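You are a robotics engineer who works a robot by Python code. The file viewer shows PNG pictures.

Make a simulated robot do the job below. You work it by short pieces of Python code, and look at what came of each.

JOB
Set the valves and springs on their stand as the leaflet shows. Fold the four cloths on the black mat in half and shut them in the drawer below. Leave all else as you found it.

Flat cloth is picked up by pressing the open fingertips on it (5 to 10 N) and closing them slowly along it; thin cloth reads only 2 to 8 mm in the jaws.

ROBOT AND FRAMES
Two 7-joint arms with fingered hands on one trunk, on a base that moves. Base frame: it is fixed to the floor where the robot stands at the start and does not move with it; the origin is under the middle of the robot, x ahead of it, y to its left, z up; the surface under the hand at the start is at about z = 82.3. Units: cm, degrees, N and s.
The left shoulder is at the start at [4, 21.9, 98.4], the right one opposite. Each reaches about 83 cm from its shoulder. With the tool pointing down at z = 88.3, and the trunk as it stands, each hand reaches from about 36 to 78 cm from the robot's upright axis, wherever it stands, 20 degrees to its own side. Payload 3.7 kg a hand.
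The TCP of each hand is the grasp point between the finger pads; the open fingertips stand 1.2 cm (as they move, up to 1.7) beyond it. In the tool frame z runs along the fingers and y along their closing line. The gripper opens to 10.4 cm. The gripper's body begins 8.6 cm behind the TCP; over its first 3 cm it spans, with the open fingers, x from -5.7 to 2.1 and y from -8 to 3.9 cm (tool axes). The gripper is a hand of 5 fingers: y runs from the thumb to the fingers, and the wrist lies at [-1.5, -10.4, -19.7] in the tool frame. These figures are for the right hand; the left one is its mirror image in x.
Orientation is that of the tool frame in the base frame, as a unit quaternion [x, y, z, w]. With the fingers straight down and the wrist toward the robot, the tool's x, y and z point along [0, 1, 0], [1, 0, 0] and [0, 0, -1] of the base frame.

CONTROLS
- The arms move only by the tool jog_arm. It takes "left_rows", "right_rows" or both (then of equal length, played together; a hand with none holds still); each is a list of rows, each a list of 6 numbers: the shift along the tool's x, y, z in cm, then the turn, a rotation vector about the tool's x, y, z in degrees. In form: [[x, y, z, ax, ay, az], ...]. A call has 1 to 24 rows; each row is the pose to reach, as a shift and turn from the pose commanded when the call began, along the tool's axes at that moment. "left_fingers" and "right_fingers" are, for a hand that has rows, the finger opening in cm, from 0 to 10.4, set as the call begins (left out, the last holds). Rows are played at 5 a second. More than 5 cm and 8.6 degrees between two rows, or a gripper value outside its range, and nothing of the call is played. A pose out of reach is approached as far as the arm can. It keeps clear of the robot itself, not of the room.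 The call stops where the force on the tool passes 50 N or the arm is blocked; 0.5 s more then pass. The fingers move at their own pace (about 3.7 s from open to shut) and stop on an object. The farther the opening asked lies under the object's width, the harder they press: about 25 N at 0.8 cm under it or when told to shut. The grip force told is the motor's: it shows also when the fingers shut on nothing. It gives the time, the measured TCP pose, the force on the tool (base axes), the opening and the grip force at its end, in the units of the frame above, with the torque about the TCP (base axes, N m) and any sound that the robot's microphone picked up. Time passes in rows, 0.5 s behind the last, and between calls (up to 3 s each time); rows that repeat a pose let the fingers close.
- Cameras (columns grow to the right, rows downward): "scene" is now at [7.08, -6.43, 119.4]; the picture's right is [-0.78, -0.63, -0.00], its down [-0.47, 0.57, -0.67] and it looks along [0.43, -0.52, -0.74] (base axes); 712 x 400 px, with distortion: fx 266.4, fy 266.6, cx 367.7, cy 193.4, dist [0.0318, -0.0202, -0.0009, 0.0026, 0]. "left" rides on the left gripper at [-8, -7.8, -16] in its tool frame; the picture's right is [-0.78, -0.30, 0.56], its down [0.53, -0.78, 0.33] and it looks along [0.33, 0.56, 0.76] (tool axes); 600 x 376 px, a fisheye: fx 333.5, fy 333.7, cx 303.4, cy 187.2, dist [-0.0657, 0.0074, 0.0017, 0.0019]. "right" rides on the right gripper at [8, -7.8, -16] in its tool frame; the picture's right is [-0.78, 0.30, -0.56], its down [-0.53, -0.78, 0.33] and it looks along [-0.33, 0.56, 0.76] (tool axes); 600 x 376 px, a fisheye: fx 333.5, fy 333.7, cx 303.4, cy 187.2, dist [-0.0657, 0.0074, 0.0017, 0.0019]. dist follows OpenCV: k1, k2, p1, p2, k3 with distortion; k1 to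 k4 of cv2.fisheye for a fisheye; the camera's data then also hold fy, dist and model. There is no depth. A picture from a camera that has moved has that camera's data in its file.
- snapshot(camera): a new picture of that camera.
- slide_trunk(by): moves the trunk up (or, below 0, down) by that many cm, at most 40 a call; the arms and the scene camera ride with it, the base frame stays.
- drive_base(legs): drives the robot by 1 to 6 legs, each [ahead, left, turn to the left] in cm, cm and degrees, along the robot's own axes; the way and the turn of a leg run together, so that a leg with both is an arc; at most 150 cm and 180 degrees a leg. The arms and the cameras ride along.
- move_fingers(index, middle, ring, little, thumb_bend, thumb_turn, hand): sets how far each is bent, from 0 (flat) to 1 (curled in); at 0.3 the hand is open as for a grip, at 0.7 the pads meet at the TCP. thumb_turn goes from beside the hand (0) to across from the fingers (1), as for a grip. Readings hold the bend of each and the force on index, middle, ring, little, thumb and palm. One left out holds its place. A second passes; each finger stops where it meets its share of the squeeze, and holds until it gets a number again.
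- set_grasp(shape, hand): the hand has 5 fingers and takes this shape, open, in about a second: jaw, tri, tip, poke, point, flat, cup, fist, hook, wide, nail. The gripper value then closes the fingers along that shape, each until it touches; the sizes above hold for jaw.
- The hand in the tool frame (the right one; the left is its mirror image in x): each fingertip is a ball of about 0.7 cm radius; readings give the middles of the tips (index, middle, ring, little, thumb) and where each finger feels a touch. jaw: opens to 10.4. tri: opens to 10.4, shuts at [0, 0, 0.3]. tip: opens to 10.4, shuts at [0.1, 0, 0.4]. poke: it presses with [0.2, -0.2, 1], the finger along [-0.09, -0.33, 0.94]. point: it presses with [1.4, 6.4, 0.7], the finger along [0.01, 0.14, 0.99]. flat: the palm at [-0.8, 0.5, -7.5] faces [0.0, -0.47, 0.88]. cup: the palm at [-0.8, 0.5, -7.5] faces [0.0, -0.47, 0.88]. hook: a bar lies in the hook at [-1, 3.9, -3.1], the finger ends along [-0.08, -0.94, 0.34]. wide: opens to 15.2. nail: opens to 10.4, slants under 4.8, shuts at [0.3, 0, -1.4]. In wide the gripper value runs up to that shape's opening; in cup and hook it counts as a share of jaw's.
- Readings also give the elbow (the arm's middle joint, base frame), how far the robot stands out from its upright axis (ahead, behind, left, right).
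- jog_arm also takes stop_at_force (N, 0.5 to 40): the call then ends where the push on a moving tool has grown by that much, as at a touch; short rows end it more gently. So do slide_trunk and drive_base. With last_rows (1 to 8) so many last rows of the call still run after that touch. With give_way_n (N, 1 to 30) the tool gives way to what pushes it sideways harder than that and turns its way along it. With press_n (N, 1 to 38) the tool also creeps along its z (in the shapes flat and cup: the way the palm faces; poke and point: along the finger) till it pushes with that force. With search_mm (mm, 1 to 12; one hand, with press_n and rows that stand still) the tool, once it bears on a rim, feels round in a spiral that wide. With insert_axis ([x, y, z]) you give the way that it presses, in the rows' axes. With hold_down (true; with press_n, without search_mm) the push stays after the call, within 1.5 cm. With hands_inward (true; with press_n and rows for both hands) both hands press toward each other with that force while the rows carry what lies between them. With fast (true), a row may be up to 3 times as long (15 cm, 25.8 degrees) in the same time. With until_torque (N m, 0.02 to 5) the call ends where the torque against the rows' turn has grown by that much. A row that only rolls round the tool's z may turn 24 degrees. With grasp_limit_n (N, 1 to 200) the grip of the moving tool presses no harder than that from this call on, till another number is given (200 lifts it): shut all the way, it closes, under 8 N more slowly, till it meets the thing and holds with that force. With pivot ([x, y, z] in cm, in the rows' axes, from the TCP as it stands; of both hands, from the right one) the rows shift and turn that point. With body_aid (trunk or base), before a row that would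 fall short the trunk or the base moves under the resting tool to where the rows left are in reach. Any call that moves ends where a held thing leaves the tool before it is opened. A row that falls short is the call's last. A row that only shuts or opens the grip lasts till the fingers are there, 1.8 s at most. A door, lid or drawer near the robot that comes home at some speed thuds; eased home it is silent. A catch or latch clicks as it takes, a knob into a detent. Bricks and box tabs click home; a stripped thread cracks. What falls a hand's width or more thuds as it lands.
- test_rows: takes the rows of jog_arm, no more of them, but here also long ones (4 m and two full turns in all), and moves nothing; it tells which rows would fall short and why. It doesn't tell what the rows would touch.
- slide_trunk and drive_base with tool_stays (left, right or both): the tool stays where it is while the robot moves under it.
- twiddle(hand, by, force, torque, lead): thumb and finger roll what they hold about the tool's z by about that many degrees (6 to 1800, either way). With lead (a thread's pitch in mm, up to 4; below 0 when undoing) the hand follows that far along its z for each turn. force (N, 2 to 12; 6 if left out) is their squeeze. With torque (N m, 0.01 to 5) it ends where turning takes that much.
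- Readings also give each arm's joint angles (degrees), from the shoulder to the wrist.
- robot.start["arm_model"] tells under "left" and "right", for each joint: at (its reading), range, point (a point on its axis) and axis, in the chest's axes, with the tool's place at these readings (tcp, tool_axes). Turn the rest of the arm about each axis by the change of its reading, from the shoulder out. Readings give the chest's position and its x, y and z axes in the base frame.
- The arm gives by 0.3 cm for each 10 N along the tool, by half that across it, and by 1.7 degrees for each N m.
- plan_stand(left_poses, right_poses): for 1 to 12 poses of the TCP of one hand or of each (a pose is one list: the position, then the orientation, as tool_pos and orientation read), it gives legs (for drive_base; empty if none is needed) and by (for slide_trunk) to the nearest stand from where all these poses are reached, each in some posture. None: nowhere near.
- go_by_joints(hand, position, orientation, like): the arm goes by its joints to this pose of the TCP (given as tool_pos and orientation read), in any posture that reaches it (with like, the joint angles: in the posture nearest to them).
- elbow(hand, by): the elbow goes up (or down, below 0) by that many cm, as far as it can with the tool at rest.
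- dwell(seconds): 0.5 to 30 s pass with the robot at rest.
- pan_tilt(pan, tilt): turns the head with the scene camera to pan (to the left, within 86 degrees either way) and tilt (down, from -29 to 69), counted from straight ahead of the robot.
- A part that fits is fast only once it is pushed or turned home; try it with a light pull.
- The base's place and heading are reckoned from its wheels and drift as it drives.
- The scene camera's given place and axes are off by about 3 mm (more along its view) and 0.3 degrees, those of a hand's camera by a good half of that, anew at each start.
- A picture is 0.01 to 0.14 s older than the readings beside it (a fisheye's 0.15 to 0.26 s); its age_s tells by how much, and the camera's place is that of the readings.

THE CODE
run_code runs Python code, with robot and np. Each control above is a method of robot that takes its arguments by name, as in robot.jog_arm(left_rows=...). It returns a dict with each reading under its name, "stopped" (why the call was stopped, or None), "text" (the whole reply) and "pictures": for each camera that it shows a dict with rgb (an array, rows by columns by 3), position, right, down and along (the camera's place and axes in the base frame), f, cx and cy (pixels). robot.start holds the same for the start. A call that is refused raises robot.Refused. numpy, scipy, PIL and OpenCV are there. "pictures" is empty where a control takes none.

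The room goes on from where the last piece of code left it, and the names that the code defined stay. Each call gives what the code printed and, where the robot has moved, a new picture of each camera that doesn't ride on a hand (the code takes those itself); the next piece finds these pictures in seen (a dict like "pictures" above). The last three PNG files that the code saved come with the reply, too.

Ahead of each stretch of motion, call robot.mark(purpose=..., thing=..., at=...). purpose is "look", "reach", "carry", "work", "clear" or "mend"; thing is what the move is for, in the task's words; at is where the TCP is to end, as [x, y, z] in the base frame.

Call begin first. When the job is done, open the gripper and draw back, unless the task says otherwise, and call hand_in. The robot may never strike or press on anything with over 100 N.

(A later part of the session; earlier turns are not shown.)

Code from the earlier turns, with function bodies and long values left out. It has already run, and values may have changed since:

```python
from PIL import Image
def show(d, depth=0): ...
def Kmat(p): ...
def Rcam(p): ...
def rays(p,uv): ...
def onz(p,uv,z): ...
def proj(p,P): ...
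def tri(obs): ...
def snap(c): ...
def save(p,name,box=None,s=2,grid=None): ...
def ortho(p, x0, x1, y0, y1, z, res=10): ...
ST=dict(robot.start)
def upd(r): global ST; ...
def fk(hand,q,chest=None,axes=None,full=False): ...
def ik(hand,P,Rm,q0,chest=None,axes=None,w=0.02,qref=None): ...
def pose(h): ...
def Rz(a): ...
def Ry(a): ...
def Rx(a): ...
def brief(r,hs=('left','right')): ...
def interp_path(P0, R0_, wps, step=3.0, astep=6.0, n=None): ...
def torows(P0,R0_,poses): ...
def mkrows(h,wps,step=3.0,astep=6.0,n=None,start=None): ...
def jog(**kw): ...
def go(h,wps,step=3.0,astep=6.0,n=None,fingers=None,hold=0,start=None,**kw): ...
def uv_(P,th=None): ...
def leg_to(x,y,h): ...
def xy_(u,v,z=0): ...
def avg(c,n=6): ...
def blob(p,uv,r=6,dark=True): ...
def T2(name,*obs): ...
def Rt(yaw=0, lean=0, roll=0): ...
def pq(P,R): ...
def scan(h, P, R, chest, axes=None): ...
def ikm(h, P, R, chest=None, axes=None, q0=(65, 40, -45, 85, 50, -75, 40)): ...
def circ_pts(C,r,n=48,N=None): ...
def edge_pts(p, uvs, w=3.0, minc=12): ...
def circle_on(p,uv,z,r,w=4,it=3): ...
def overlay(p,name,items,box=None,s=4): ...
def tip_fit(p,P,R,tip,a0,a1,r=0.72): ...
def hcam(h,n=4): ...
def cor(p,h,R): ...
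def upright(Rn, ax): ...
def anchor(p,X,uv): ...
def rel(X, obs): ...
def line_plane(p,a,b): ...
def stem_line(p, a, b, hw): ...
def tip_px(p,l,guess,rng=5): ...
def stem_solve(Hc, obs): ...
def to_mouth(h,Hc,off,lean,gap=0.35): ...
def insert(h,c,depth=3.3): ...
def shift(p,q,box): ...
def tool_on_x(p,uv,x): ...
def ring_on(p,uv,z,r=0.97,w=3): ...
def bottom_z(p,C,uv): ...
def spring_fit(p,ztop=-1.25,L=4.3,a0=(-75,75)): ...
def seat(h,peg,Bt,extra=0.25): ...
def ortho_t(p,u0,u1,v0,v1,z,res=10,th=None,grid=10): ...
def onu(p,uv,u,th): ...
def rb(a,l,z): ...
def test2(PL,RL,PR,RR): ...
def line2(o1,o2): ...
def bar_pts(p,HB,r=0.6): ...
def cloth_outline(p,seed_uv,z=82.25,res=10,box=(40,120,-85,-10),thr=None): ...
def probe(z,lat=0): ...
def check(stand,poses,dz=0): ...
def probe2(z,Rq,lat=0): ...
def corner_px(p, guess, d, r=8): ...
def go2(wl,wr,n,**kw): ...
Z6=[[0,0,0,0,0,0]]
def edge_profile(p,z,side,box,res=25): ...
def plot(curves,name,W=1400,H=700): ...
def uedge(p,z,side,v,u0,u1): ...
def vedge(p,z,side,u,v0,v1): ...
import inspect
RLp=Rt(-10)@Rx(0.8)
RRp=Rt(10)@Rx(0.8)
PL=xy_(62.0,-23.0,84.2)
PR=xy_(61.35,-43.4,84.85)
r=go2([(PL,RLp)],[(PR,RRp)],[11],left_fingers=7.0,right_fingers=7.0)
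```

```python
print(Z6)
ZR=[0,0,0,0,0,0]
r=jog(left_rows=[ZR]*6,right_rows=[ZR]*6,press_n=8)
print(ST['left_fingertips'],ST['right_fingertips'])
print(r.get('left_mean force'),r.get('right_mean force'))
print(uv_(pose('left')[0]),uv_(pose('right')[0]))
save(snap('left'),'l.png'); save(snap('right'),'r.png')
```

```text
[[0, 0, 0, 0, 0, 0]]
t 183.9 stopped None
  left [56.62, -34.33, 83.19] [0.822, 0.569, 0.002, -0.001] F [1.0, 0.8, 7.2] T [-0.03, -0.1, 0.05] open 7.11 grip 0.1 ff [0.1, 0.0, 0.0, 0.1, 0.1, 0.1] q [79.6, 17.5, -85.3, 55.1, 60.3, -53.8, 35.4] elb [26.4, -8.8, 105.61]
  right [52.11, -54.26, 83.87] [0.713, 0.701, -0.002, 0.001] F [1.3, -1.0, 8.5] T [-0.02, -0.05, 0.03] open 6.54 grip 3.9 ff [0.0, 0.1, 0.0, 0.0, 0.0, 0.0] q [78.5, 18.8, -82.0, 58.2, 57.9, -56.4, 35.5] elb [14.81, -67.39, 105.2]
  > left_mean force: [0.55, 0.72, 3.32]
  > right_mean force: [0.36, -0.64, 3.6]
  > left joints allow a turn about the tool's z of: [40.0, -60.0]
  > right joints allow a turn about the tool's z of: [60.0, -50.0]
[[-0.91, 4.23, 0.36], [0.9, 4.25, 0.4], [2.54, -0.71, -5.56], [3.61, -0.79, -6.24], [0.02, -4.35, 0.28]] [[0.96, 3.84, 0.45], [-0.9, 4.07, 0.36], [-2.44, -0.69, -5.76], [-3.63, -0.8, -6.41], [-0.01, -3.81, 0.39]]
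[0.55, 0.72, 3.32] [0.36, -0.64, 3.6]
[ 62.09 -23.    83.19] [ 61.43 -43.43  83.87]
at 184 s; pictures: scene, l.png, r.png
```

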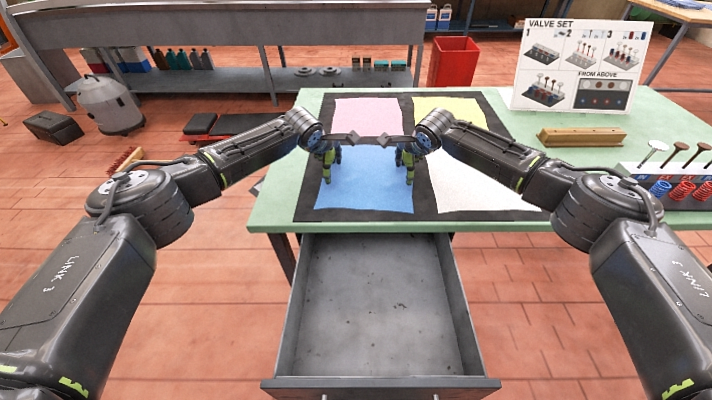

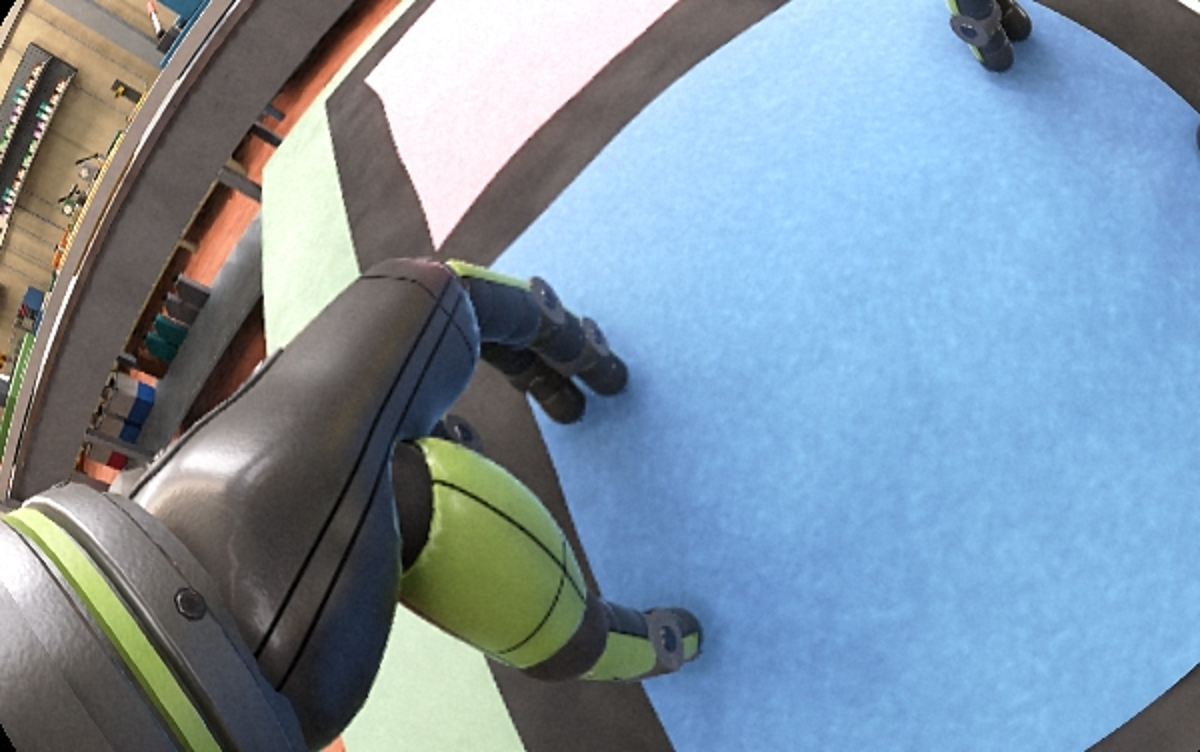

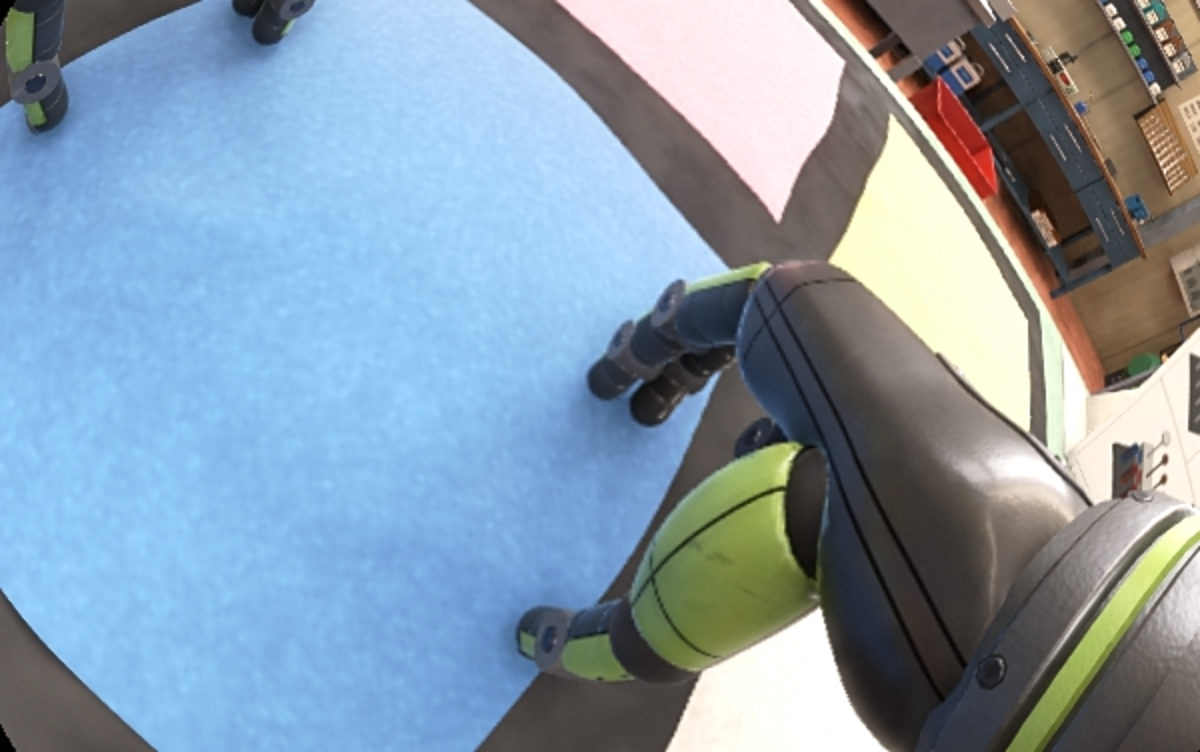

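```python
r=jog(left_rows=[ZR]*3,right_rows=[ZR]*3,press_n=8,left_fingers=5.0,right_fingers=5.0)
print(ST['left_fingertips'],ST['right_fingertips'])
print(uv_(pose('left')[0]),uv_(pose('right')[0]))
save(snap('left'),'l.png'); save(snap('right'),'r.png')
```

```text
t 185.1 stopped stopped in row 1 (right hand): the held thing left the tool; the commanded pose is now the measured one
  left [56.74, -34.42, 83.21] [0.822, 0.569, 0.001, 0.0] F [0.3, 0.3, 0.6] T [-0.04, -0.02, -0.01] open 5.76 grip 3.3 ff [0.0, 0.1, 0.1, 0.0, 0.0, 0.0] q [79.7, 17.5, -85.2, 55.3, 60.2, -53.8, 35.4] elb [26.39, -8.7, 105.7]
  right [52.31, -54.15, 83.9] [0.713, 0.701, 0.001, 0.001] F [1.2, -0.1, 2.1] T [0.02, 0.04, 0.02] open 4.77 grip 0.1 ff [0.0, 0.0, 0.0, 0.1, 0.0, 0.0] q [78.5, 18.9, -81.8, 58.5, 57.7, -56.3, 35.8] elb [14.7, -67.49, 105.19]
  > left joints allow a turn about the tool's z of: [40.0, -60.0]
  > right joints allow a turn about the tool's z of: [60.0, -50.0]
  > stopped in row 1 (right hand): the held thing left the tool; the commanded pose is now the measured one
[[-0.93, 3.37, 0.43], [0.82, 3.97, 0.44], [2.54, -0.71, -5.56], [3.61, -0.79, -6.24], [0.02, -3.63, 0.27]] [[0.83, 3.21, 0.36], [-0.9, 3.2, 0.4], [-2.44, -0.61, -5.76], [-3.74, -0.79, -6.39], [-0.08, -3.18, 0.32]]
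[ 62.23 -23.07  83.21] [ 61.61 -43.28  83.9 ]
at 186 s; pictures: scene, l.png, r.png
```

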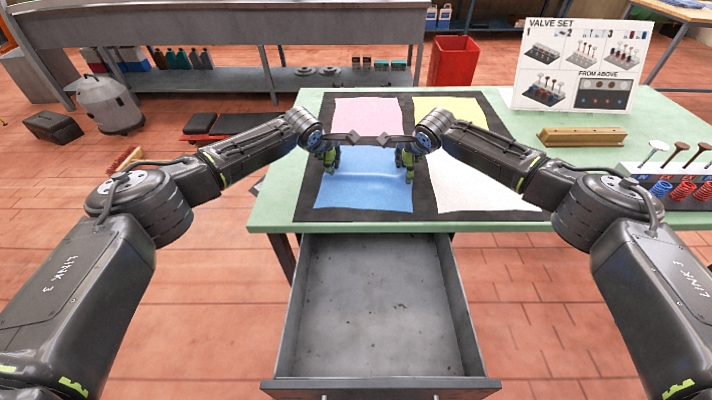

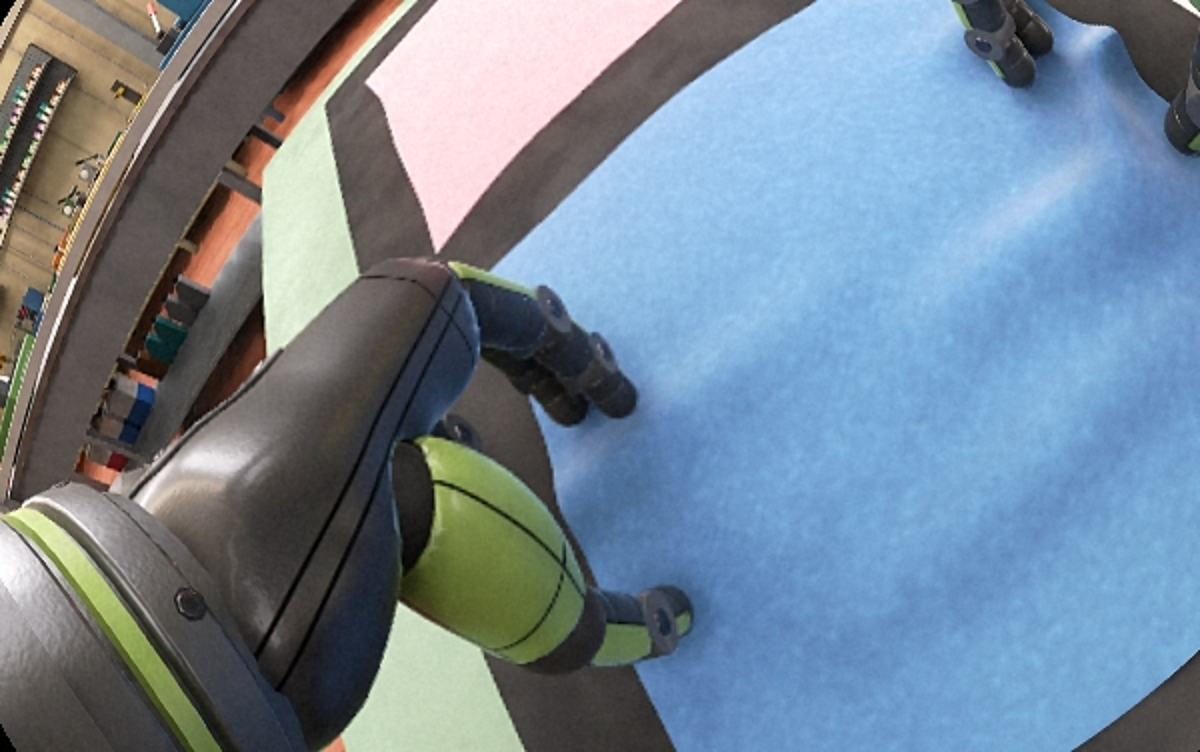

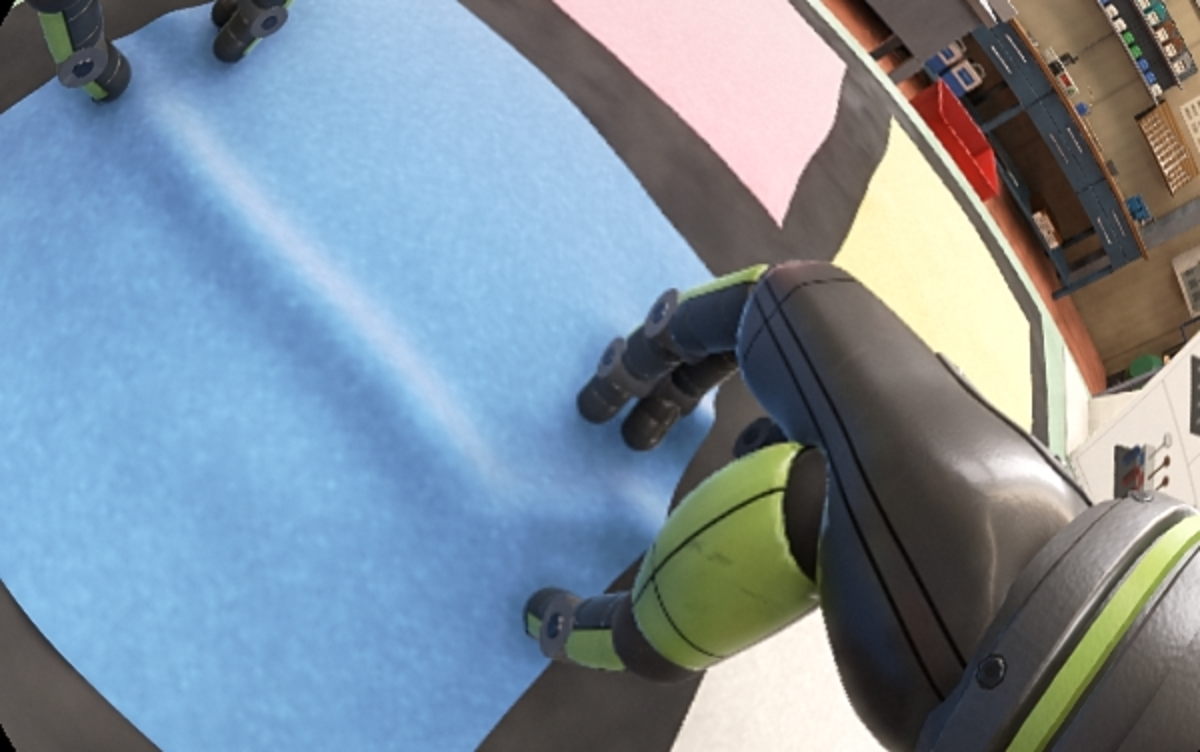

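```python
r=jog(left_rows=[ZR]*3,right_rows=[ZR]*3,press_n=7)
print(ST['left_fingertips'],ST['right_fingertips'])
print(uv_(pose('left')[0]),uv_(pose('right')[0]))
save(snap('left'),'l.png'); save(snap('right'),'r.png')
```

```text
t 186.8 stopped None
  left [56.8, -34.47, 83.19] [0.822, 0.569, 0.002, 0.002] F [0.2, 0.9, 7.9] T [-0.02, 0.08, 0.0] open 2.58 grip 1.0 ff [0.0, 0.1, 0.0, 0.0, 2.6, 0.0] q [79.4, 17.1, -84.9, 54.2, 60.3, -53.2, 34.8] elb [26.41, -9.02, 105.5]
  right [52.3, -54.19, 83.9] [0.713, 0.701, 0.002, 0.002] F [-1.4, -0.6, 6.8] T [0.01, -0.05, -0.02] open 4.98 grip 0.0 ff [0.0, 0.1, 0.0, 0.1, 0.0, 0.0] q [78.4, 18.6, -81.7, 57.8, 57.7, -56.0, 35.4] elb [14.8, -67.3, 105.19]
  > left_mean force: [0.33, 0.72, 5.43]
  > left_touch: [-, -, -, -, [-0.49, -2.08, 1.28]]
  > right_mean force: [-0.73, -0.45, 5.13]
  > left joints allow a turn about the tool's z of: [40.0, -60.0]
  > right joints allow a turn about the tool's z of: [60.0, -50.0]
[[-0.87, 1.61, 0.37], [0.95, 2.21, 0.36], [2.46, -0.74, -5.75], [3.58, -0.75, -6.39], [0.09, -1.87, 0.21]] [[0.83, 3.21, 0.36], [-0.78, 3.23, 0.38], [-2.52, -0.74, -5.58], [-3.67, -0.76, -6.19], [0.07, -3.4, 0.28]]
[ 62.29 -23.11  83.19] [ 61.6  -43.32  83.9 ]
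at 187 s; pictures: scene, l.png, r.png
```

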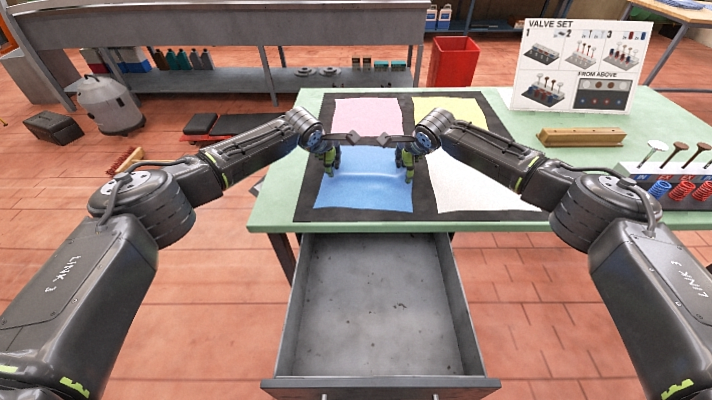

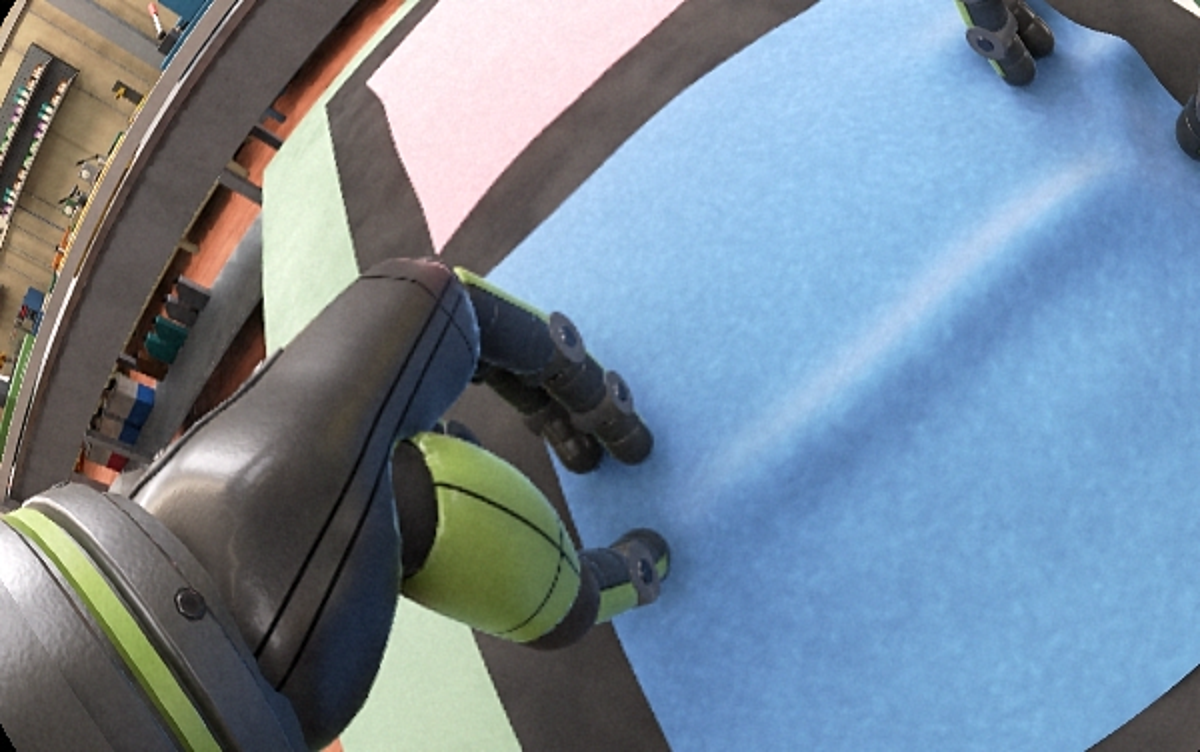

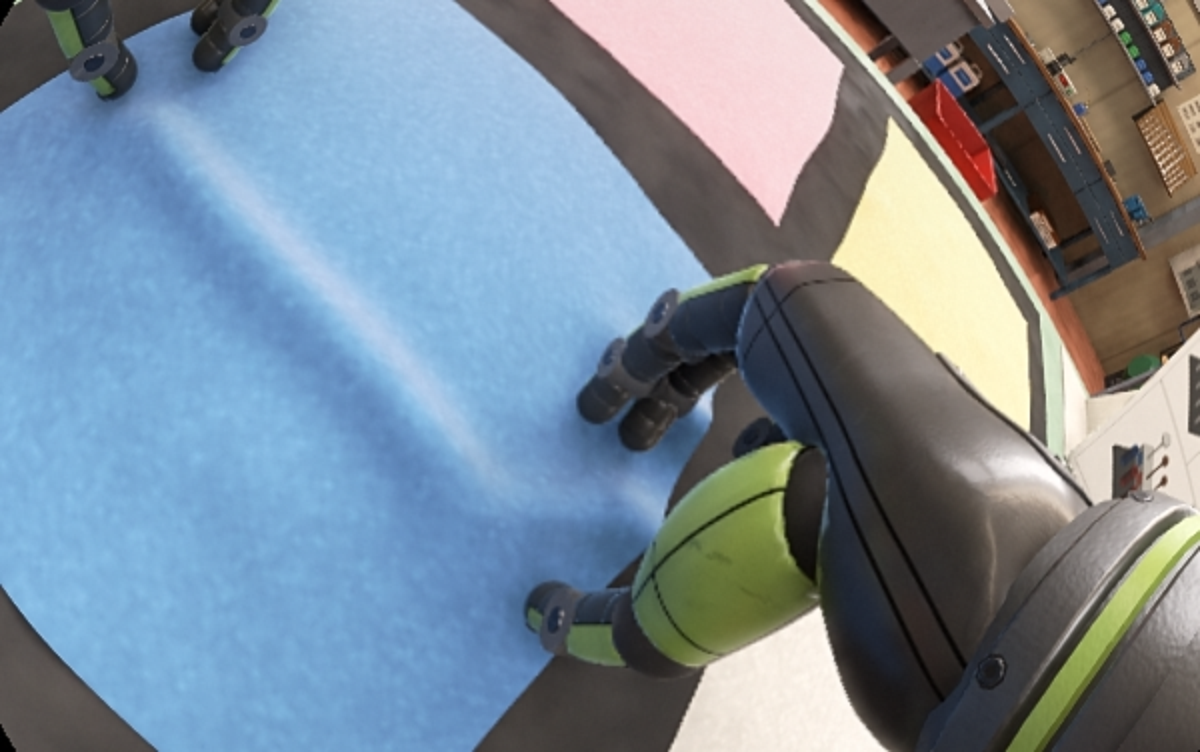

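```python
robot.mark(purpose='mend',thing='blue cloth',at=[float(x) for x in xy_(62.0,-23.2,83.2)])
r=go('left',[(xy_(62.1,-23.15,84.6),RLp)],n=[2],hold=0)
r=go('left',[(xy_(62.0,-23.2,84.2),RLp)],n=[9],fingers=7.5)
print(ST['left_fingertips'],ST['right_fingertips'],ST['right_ft_force'],ST['right_opening'],ST['right_grip_force'])
save(snap('left'),'l.png'); save(snap('right'),'r.png')
```

```text
t 188.3 stopped stopped in row 2 (left hand): the held thing left the tool; the commanded pose is now the measured one
  left [56.52, -34.44, 83.99] [0.825, 0.566, -0.005, -0.006] F [0.0, 0.1, -0.2] T [0.0, -0.01, 0.01] open 4.89 grip 0.1 ff [0.0, 0.0, 0.0, 0.0, 0.0, 0.0] q [80.2, 17.5, -84.2, 55.1, 61.6, -55.4, 33.7] elb [26.4, -8.81, 106.01]
  > left joints allow a turn about the tool's z of: [40.0, -60.0]
  > stopped in row 2 (left hand): the held thing left the tool; the commanded pose is now the measured one
t 190.7 stopped None
  left [56.51, -34.54, 84.23] [0.825, 0.566, -0.005, -0.006] F [0.1, 0.2, -0.2] T [-0.04, 0.01, 0.0] open 7.38 grip 0.0 ff [0.0, 0.1, 0.1, 0.0, 0.0, 0.0] q [80.4, 17.5, -84.2, 55.3, 61.6, -55.7, 33.8] elb [26.38, -8.81, 106.08]
  > left joints allow a turn about the tool's z of: [40.0, -60.0]
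[[-0.88, 4.36, 0.46], [0.9, 4.41, 0.41], [2.46, -0.72, -5.5], [3.7, -0.84, -6.23], [0.01, -4.56, 0.4]] [[0.82, 3.26, 0.42], [-0.83, 3.21, 0.33], [-2.52, -0.74, -5.58], [-3.67, -0.76, -6.19], [0.07, -3.32, 0.27]] [0.3, -0.2, 1.1] 5.04 0.2
at 191 s; pictures: scene, l.png, r.png
```

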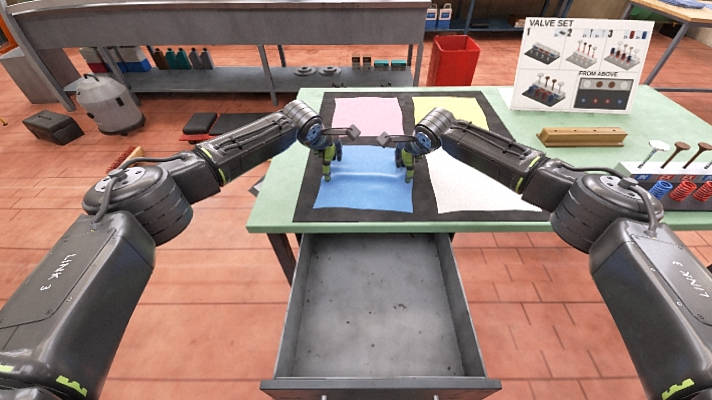

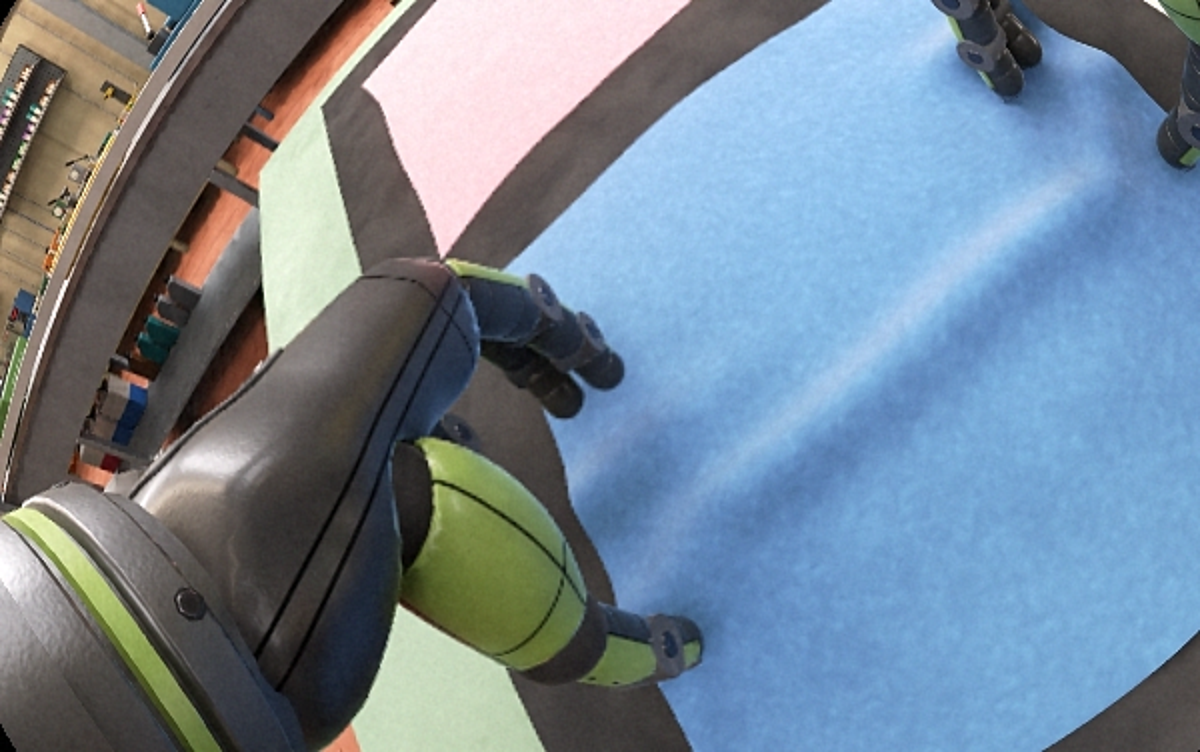

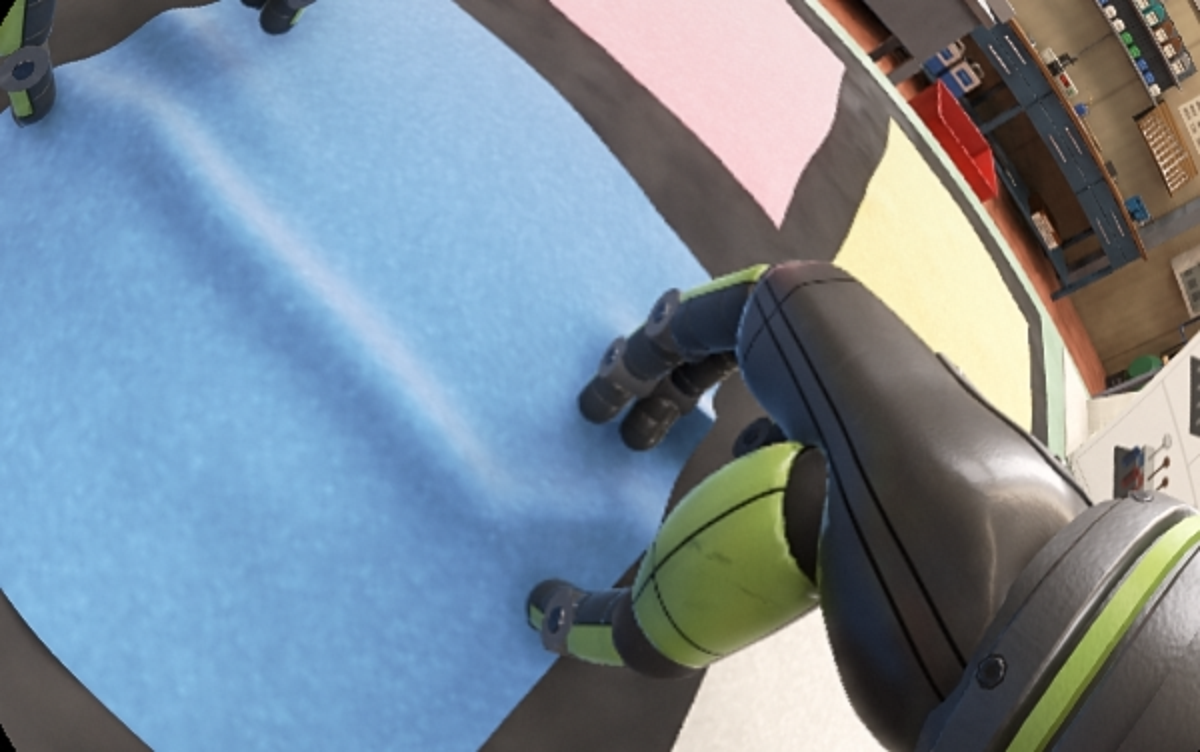

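```python
robot.mark(purpose='work',thing='blue cloth',at=[float(x) for x in xy_(62.0,-23.2,83.2)])
r=jog(left_rows=[ZR]*6,right_rows=[ZR]*6,press_n=8)
print(ST['left_fingertips'],ST['right_fingertips'])
if ST['left_grip_force']<1 and ST['right_grip_force']<1:
    r=jog(left_rows=[ZR]*16,right_rows=[ZR]*16,press_n=8,left_fingers=0,right_fingers=0,grasp_limit_n=7.5)
    print(ST['left_fingertips'],ST['right_fingertips'])
print(uv_(pose('left')[0]),uv_(pose('right')[0]))
save(snap('left'),'l.png'); save(snap('right'),'r.png')
```

```text
t 192.4 stopped None
  left [56.56, -34.52, 83.15] [0.825, 0.566, -0.001, 0.0] F [-0.6, 0.4, 8.7] T [-0.07, -0.26, -0.01] open 7.38 grip 0.1 ff [0.1, 0.0, 0.0, 0.1, 0.0, 0.0] q [79.1, 17.2, -84.2, 54.6, 60.3, -53.7, 34.1] elb [26.29, -8.9, 105.39]
  right [52.41, -54.12, 83.9] [0.713, 0.701, 0.002, -0.001] F [0.1, -0.3, 7.6] T [0.04, 0.27, 0.02] open 4.98 grip 0.0 ff [0.0, 0.1, 0.1, 0.0, 0.1, 0.1] q [78.4, 18.2, -81.4, 57.1, 58.0, -55.9, 34.9] elb [14.9, -67.2, 105.11]
  > left_mean force: [0.0, 0.29, 3.41]
  > right_mean force: [-0.18, -0.3, 6.85]
  > left joints allow a turn about the tool's z of: [40.0, -60.0]
  > right joints allow a turn about the tool's z of: [60.0, -50.0]
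[[-0.88, 4.36, 0.46], [0.84, 4.34, 0.24], [2.46, -0.72, -5.5], [3.7, -0.84, -6.23], [0.01, -4.56, 0.4]] [[0.86, 3.16, 0.42], [-0.83, 3.21, 0.33], [-2.52, -0.74, -5.58], [-3.67, -0.76, -6.19], [0.05, -3.32, 0.4]]
t 197.9 stopped None
  left [56.68, -34.64, 83.13] [0.825, 0.566, -0.003, 0.0] F [4.5, -1.2, 7.6] T [-0.1, -0.08, 0.0] open 1.8 grip 7.2 ff [0.0, 0.0, 0.0, 0.0, 0.0, 0.0] q [79.1, 16.8, -83.9, 53.9, 60.6, -53.8, 33.7] elb [26.3, -9.11, 105.41]
  right [52.45, -54.12, 83.81] [0.713, 0.702, 0.004, 0.001] F [-1.8, 0.6, 8.3] T [0.04, 0.13, 0.05] open 0.48 grip 7.5 ff [0.0, 0.0, 0.0, 0.0, 0.0, 0.0] q [78.2, 18.5, -81.4, 57.6, 57.5, -55.7, 35.2] elb [14.8, -67.3, 105.01]
  > left_mean force: [4.03, -0.8, 7.79]
  > right_mean force: [-2.67, 0.36, 7.88]
  > left joints allow a turn about the tool's z of: [40.0, -60.0]
  > right joints allow a turn about the tool's z of: [60.0, -50.0]
[[-0.83, 0.97, 0.35], [0.86, 2.0, 0.21], [2.48, -0.43, -6.68], [3.7, -0.57, -7.01], [-0.09, -0.7, -0.04]] [[0.73, -0.37, 0.19], [-0.69, 0.77, 0.32], [-2.47, -0.44, -6.6], [-3.7, -0.53, -6.94], [0.01, -1.45, 0.18]]
[ 62.21 -23.3   83.13] [ 61.74 -43.23  83.81]
at 198 s; pictures: scene, l.png, r.png
```

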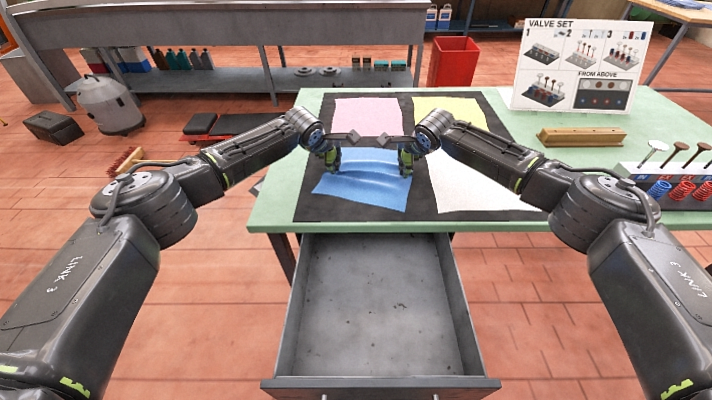

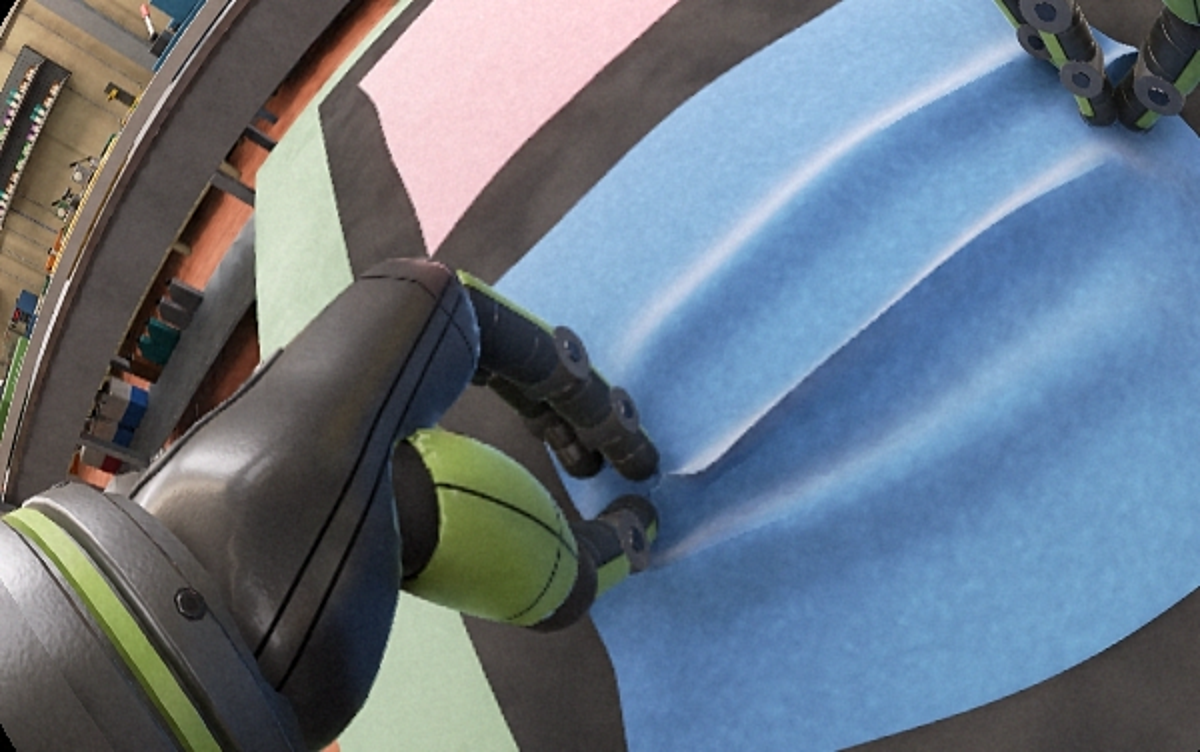

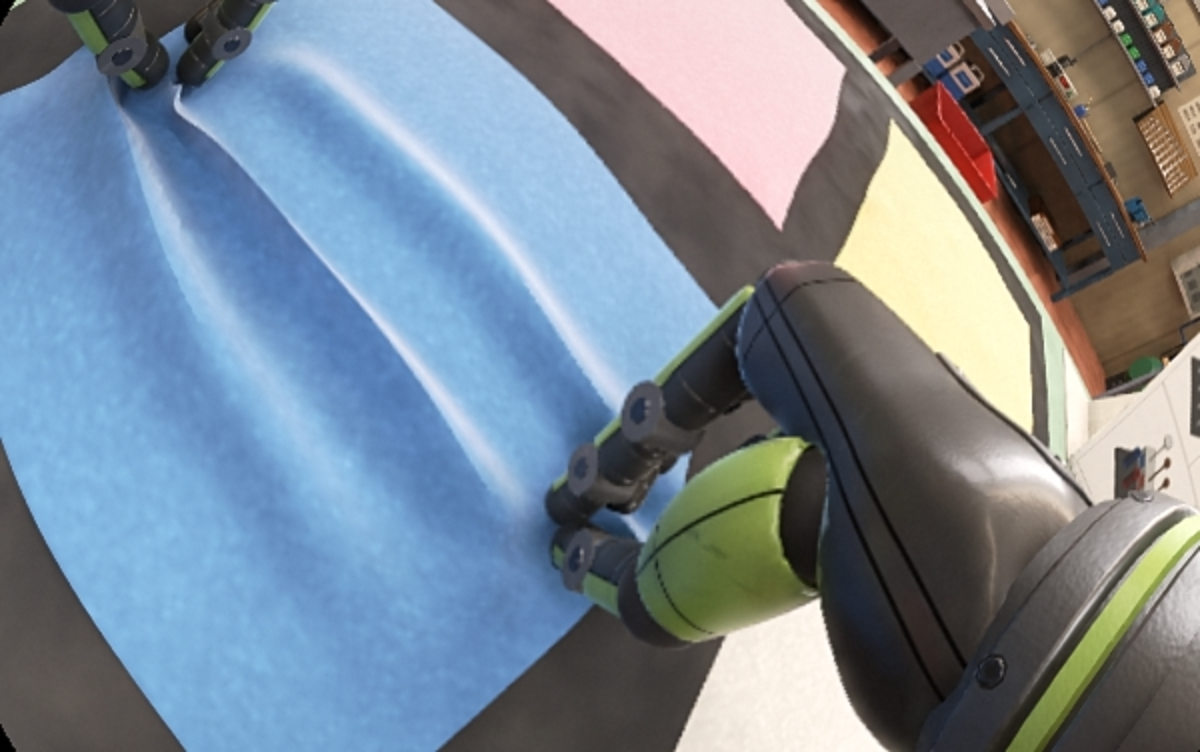

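```python
pl=avg('left',4); pr=avg('right',4)
a=Image.fromarray(pl['rgb']).crop((250,190,390,320)).resize((700,650),Image.BICUBIC)
b=Image.fromarray(pr['rgb']).crop((20,0,160,90)).resize((700,450),Image.BICUBIC)
c=Image.fromarray(pr['rgb']).crop((230,200,370,330)).resize((700,650),Image.BICUBIC)
d=Image.fromarray(pl['rgb']).crop((480,0,600,90)).resize((700,525),Image.BICUBIC)
W=Image.new('RGB',(1400,1180)); W.paste(a,(0,0)); W.paste(b,(0,650)); W.paste(c,(700,0)); W.paste(d,(700,650)); W.save('z.png')
save(avg('scene',4),'s.png',box=(280,120,450,230),s=7)
```

```text
at 198 s; pictures: z.png, s.png
```

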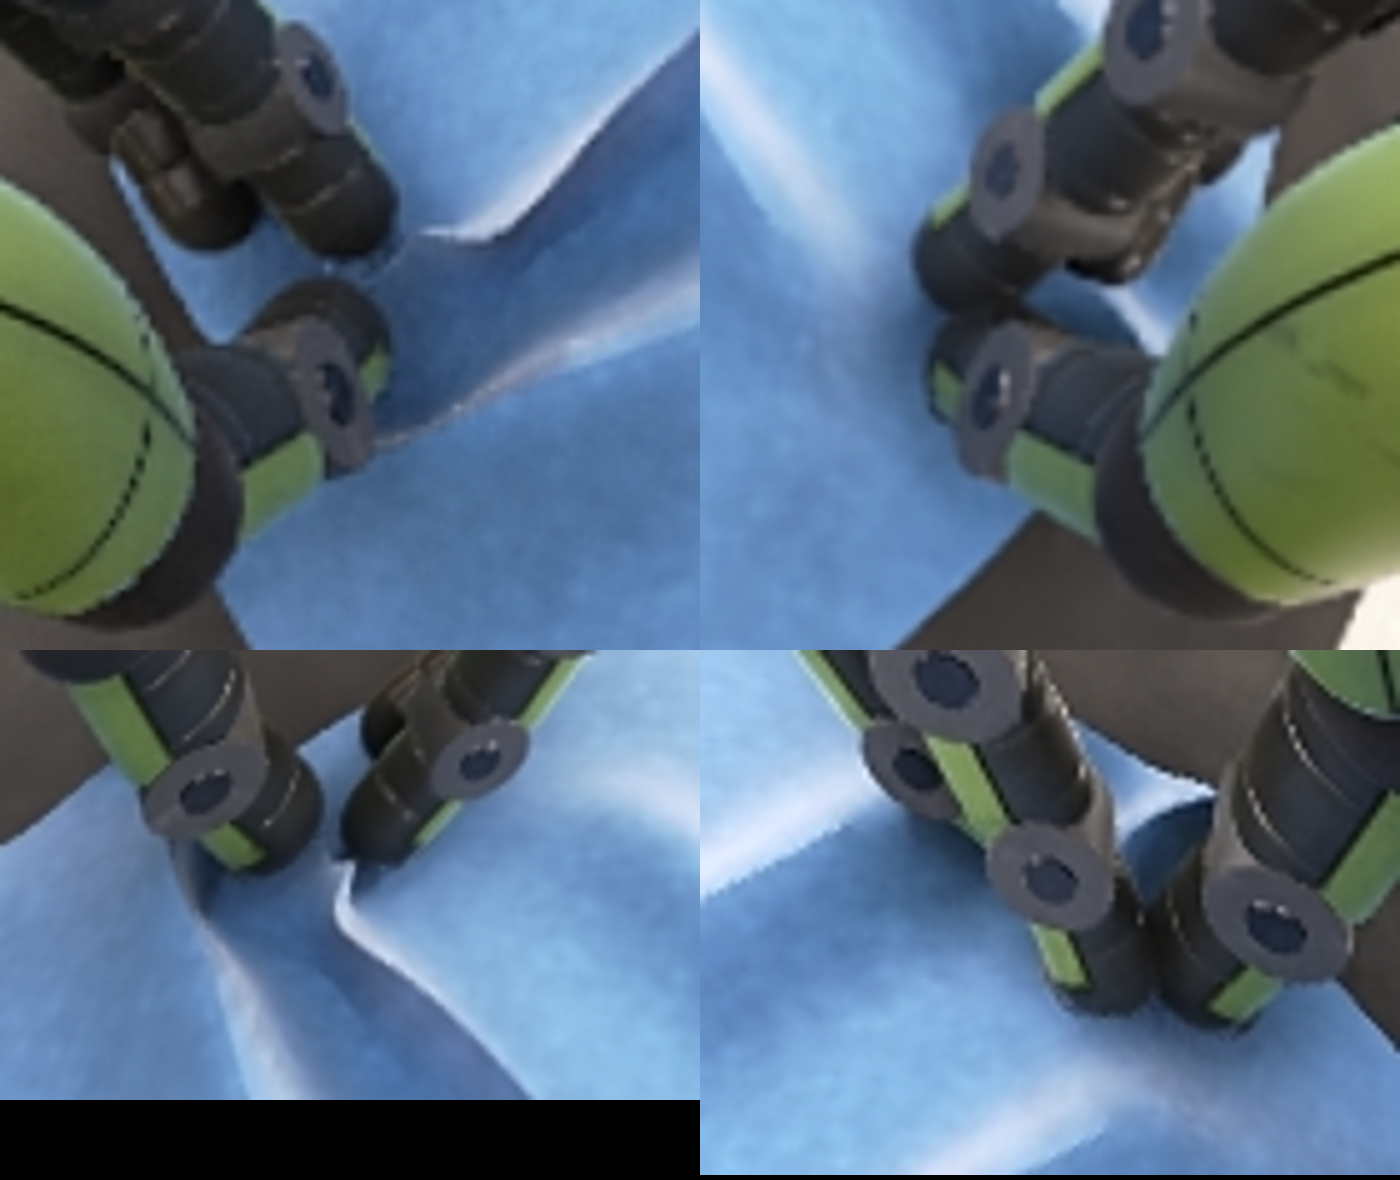

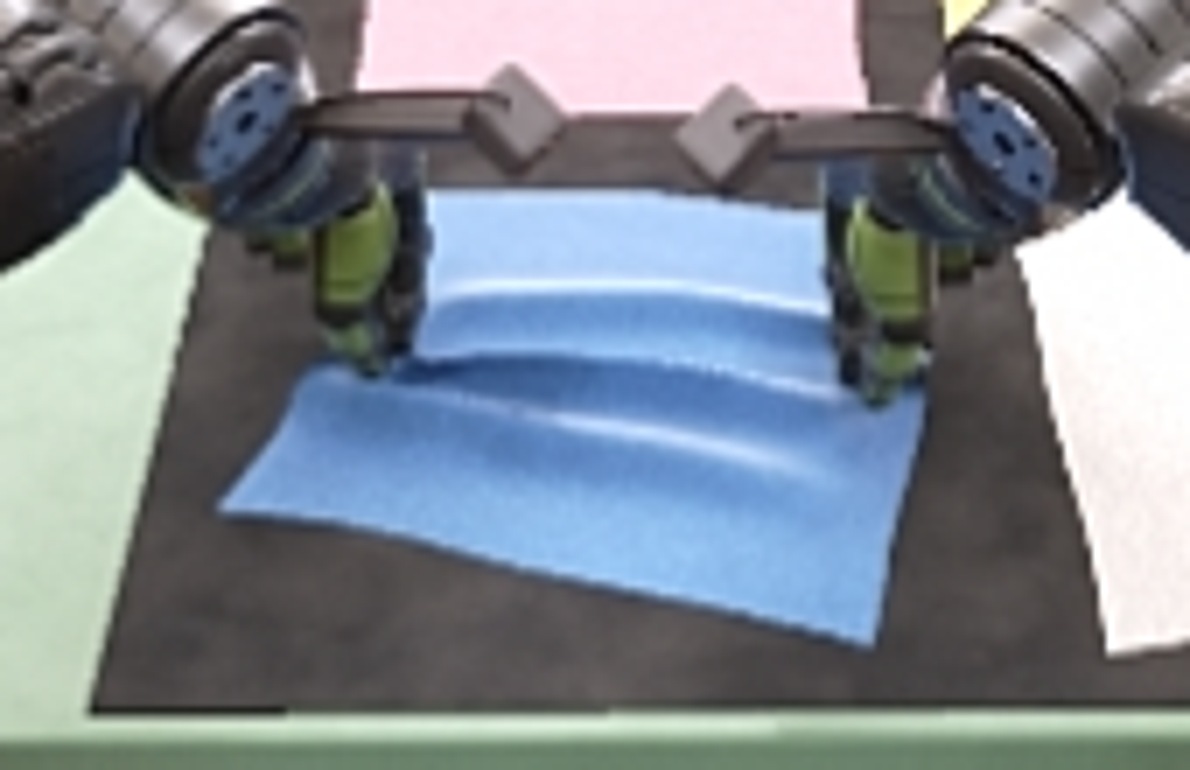

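```python
r=jog(left_rows=[ZR]*4,right_rows=[ZR]*4,left_fingers=0,right_fingers=0,grasp_limit_n=25)
print(ST['left_fingertips'],ST['right_fingertips'])
robot.mark(purpose='carry',thing='blue cloth',at=[float(x) for x in xy_(62.0,-23.2,86.2)])
PL,RL_=pose('left'); PR,RR_=pose('right')
r=go2([(PL+[0,0,3],RL_)],[(PR+[0,0,3],RR_)],[6])
print(ST['left_fingertips'],ST['right_fingertips'])
save(snap('left'),'l.png'); save(snap('right'),'r.png')
```

```text
t 199.8 stopped stopped in row 4 (left hand): the held thing left the tool; the commanded pose is now the measured one
  left [56.59, -34.72, 83.23] [0.825, 0.565, -0.005, -0.001] F [0.8, 0.2, 1.5] T [-0.06, -0.08, 0.03] open 0.0 grip 25.1 ff [0.1, 0.0, 0.0, 0.1, 0.0, 0.1] q [79.2, 17.2, -83.8, 54.7, 60.6, -54.3, 33.9] elb [26.31, -8.9, 105.4]
  right [52.53, -54.06, 83.64] [0.713, 0.702, 0.004, 0.001] F [-0.4, -0.2, 1.2] T [-0.01, 0.02, 0.01] open 0.12 grip 25.0 ff [0.1, 0.0, 0.1, 0.0, 0.1, 0.0] q [78.1, 18.5, -81.4, 57.9, 57.2, -55.7, 35.5] elb [14.8, -67.3, 105.01]
  > left_mean force: [3.08, -1.27, 7.14]
  > right_mean force: [-0.24, 1.07, 6.22]
  > left joints allow a turn about the tool's z of: [40.0, -60.0]
  > right joints allow a turn about the tool's z of: [60.0, -50.0]
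  > stopped in row 4 (left hand): the held thing left the tool; the commanded pose is now the measured one
[[-0.92, 0.55, 0.37], [0.79, 0.6, 0.37], [2.47, -0.71, -5.59], [3.65, -0.81, -6.37], [-0.02, 0.05, 0.33]] [[0.69, -0.41, 0.04], [-1.05, 0.14, -0.03], [-2.52, -0.33, -6.41], [-3.7, -0.53, -6.94], [-0.22, 0.05, -0.12]]
t 201.5 stopped None
  left [56.52, -34.65, 86.07] [0.825, 0.565, -0.005, -0.002] F [0.3, 0.2, -0.1] T [-0.02, 0.03, -0.01] open 0.0 grip 25.5 ff [0.0, 0.0, 0.0, 0.0, 0.0, 0.1] q [81.4, 17.9, -82.5, 56.6, 61.5, -57.5, 33.6] elb [26.51, -8.51, 106.69]
  right [52.46, -54.01, 86.57] [0.713, 0.702, 0.004, 0.002] F [-0.1, -0.3, -0.3] T [0.05, -0.02, 0.03] open 0.15 grip 3.1 ff [0.0, 0.0, 0.0, 0.0, 0.1, 0.0] q [80.3, 19.2, -80.0, 59.6, 58.3, -58.9, 35.1] elb [14.9, -67.7, 106.22]
  > left joints allow a turn about the tool's z of: [40.0, -60.0]
  > right joints allow a turn about the tool's z of: [60.0, -50.0]
[[-0.9, -0.05, 0.29], [1.02, -0.5, -0.21], [2.55, -0.5, -6.52], [3.7, -0.56, -7.12], [0.15, 1.33, -0.25]] [[0.91, -0.1, 0.3], [-0.97, 0.33, 0.13], [-2.48, -0.33, -6.66], [-3.7, -0.36, -7.17], [-0.12, -0.13, -0.25]]
at 202 s; pictures: scene, l.png, r.png
```

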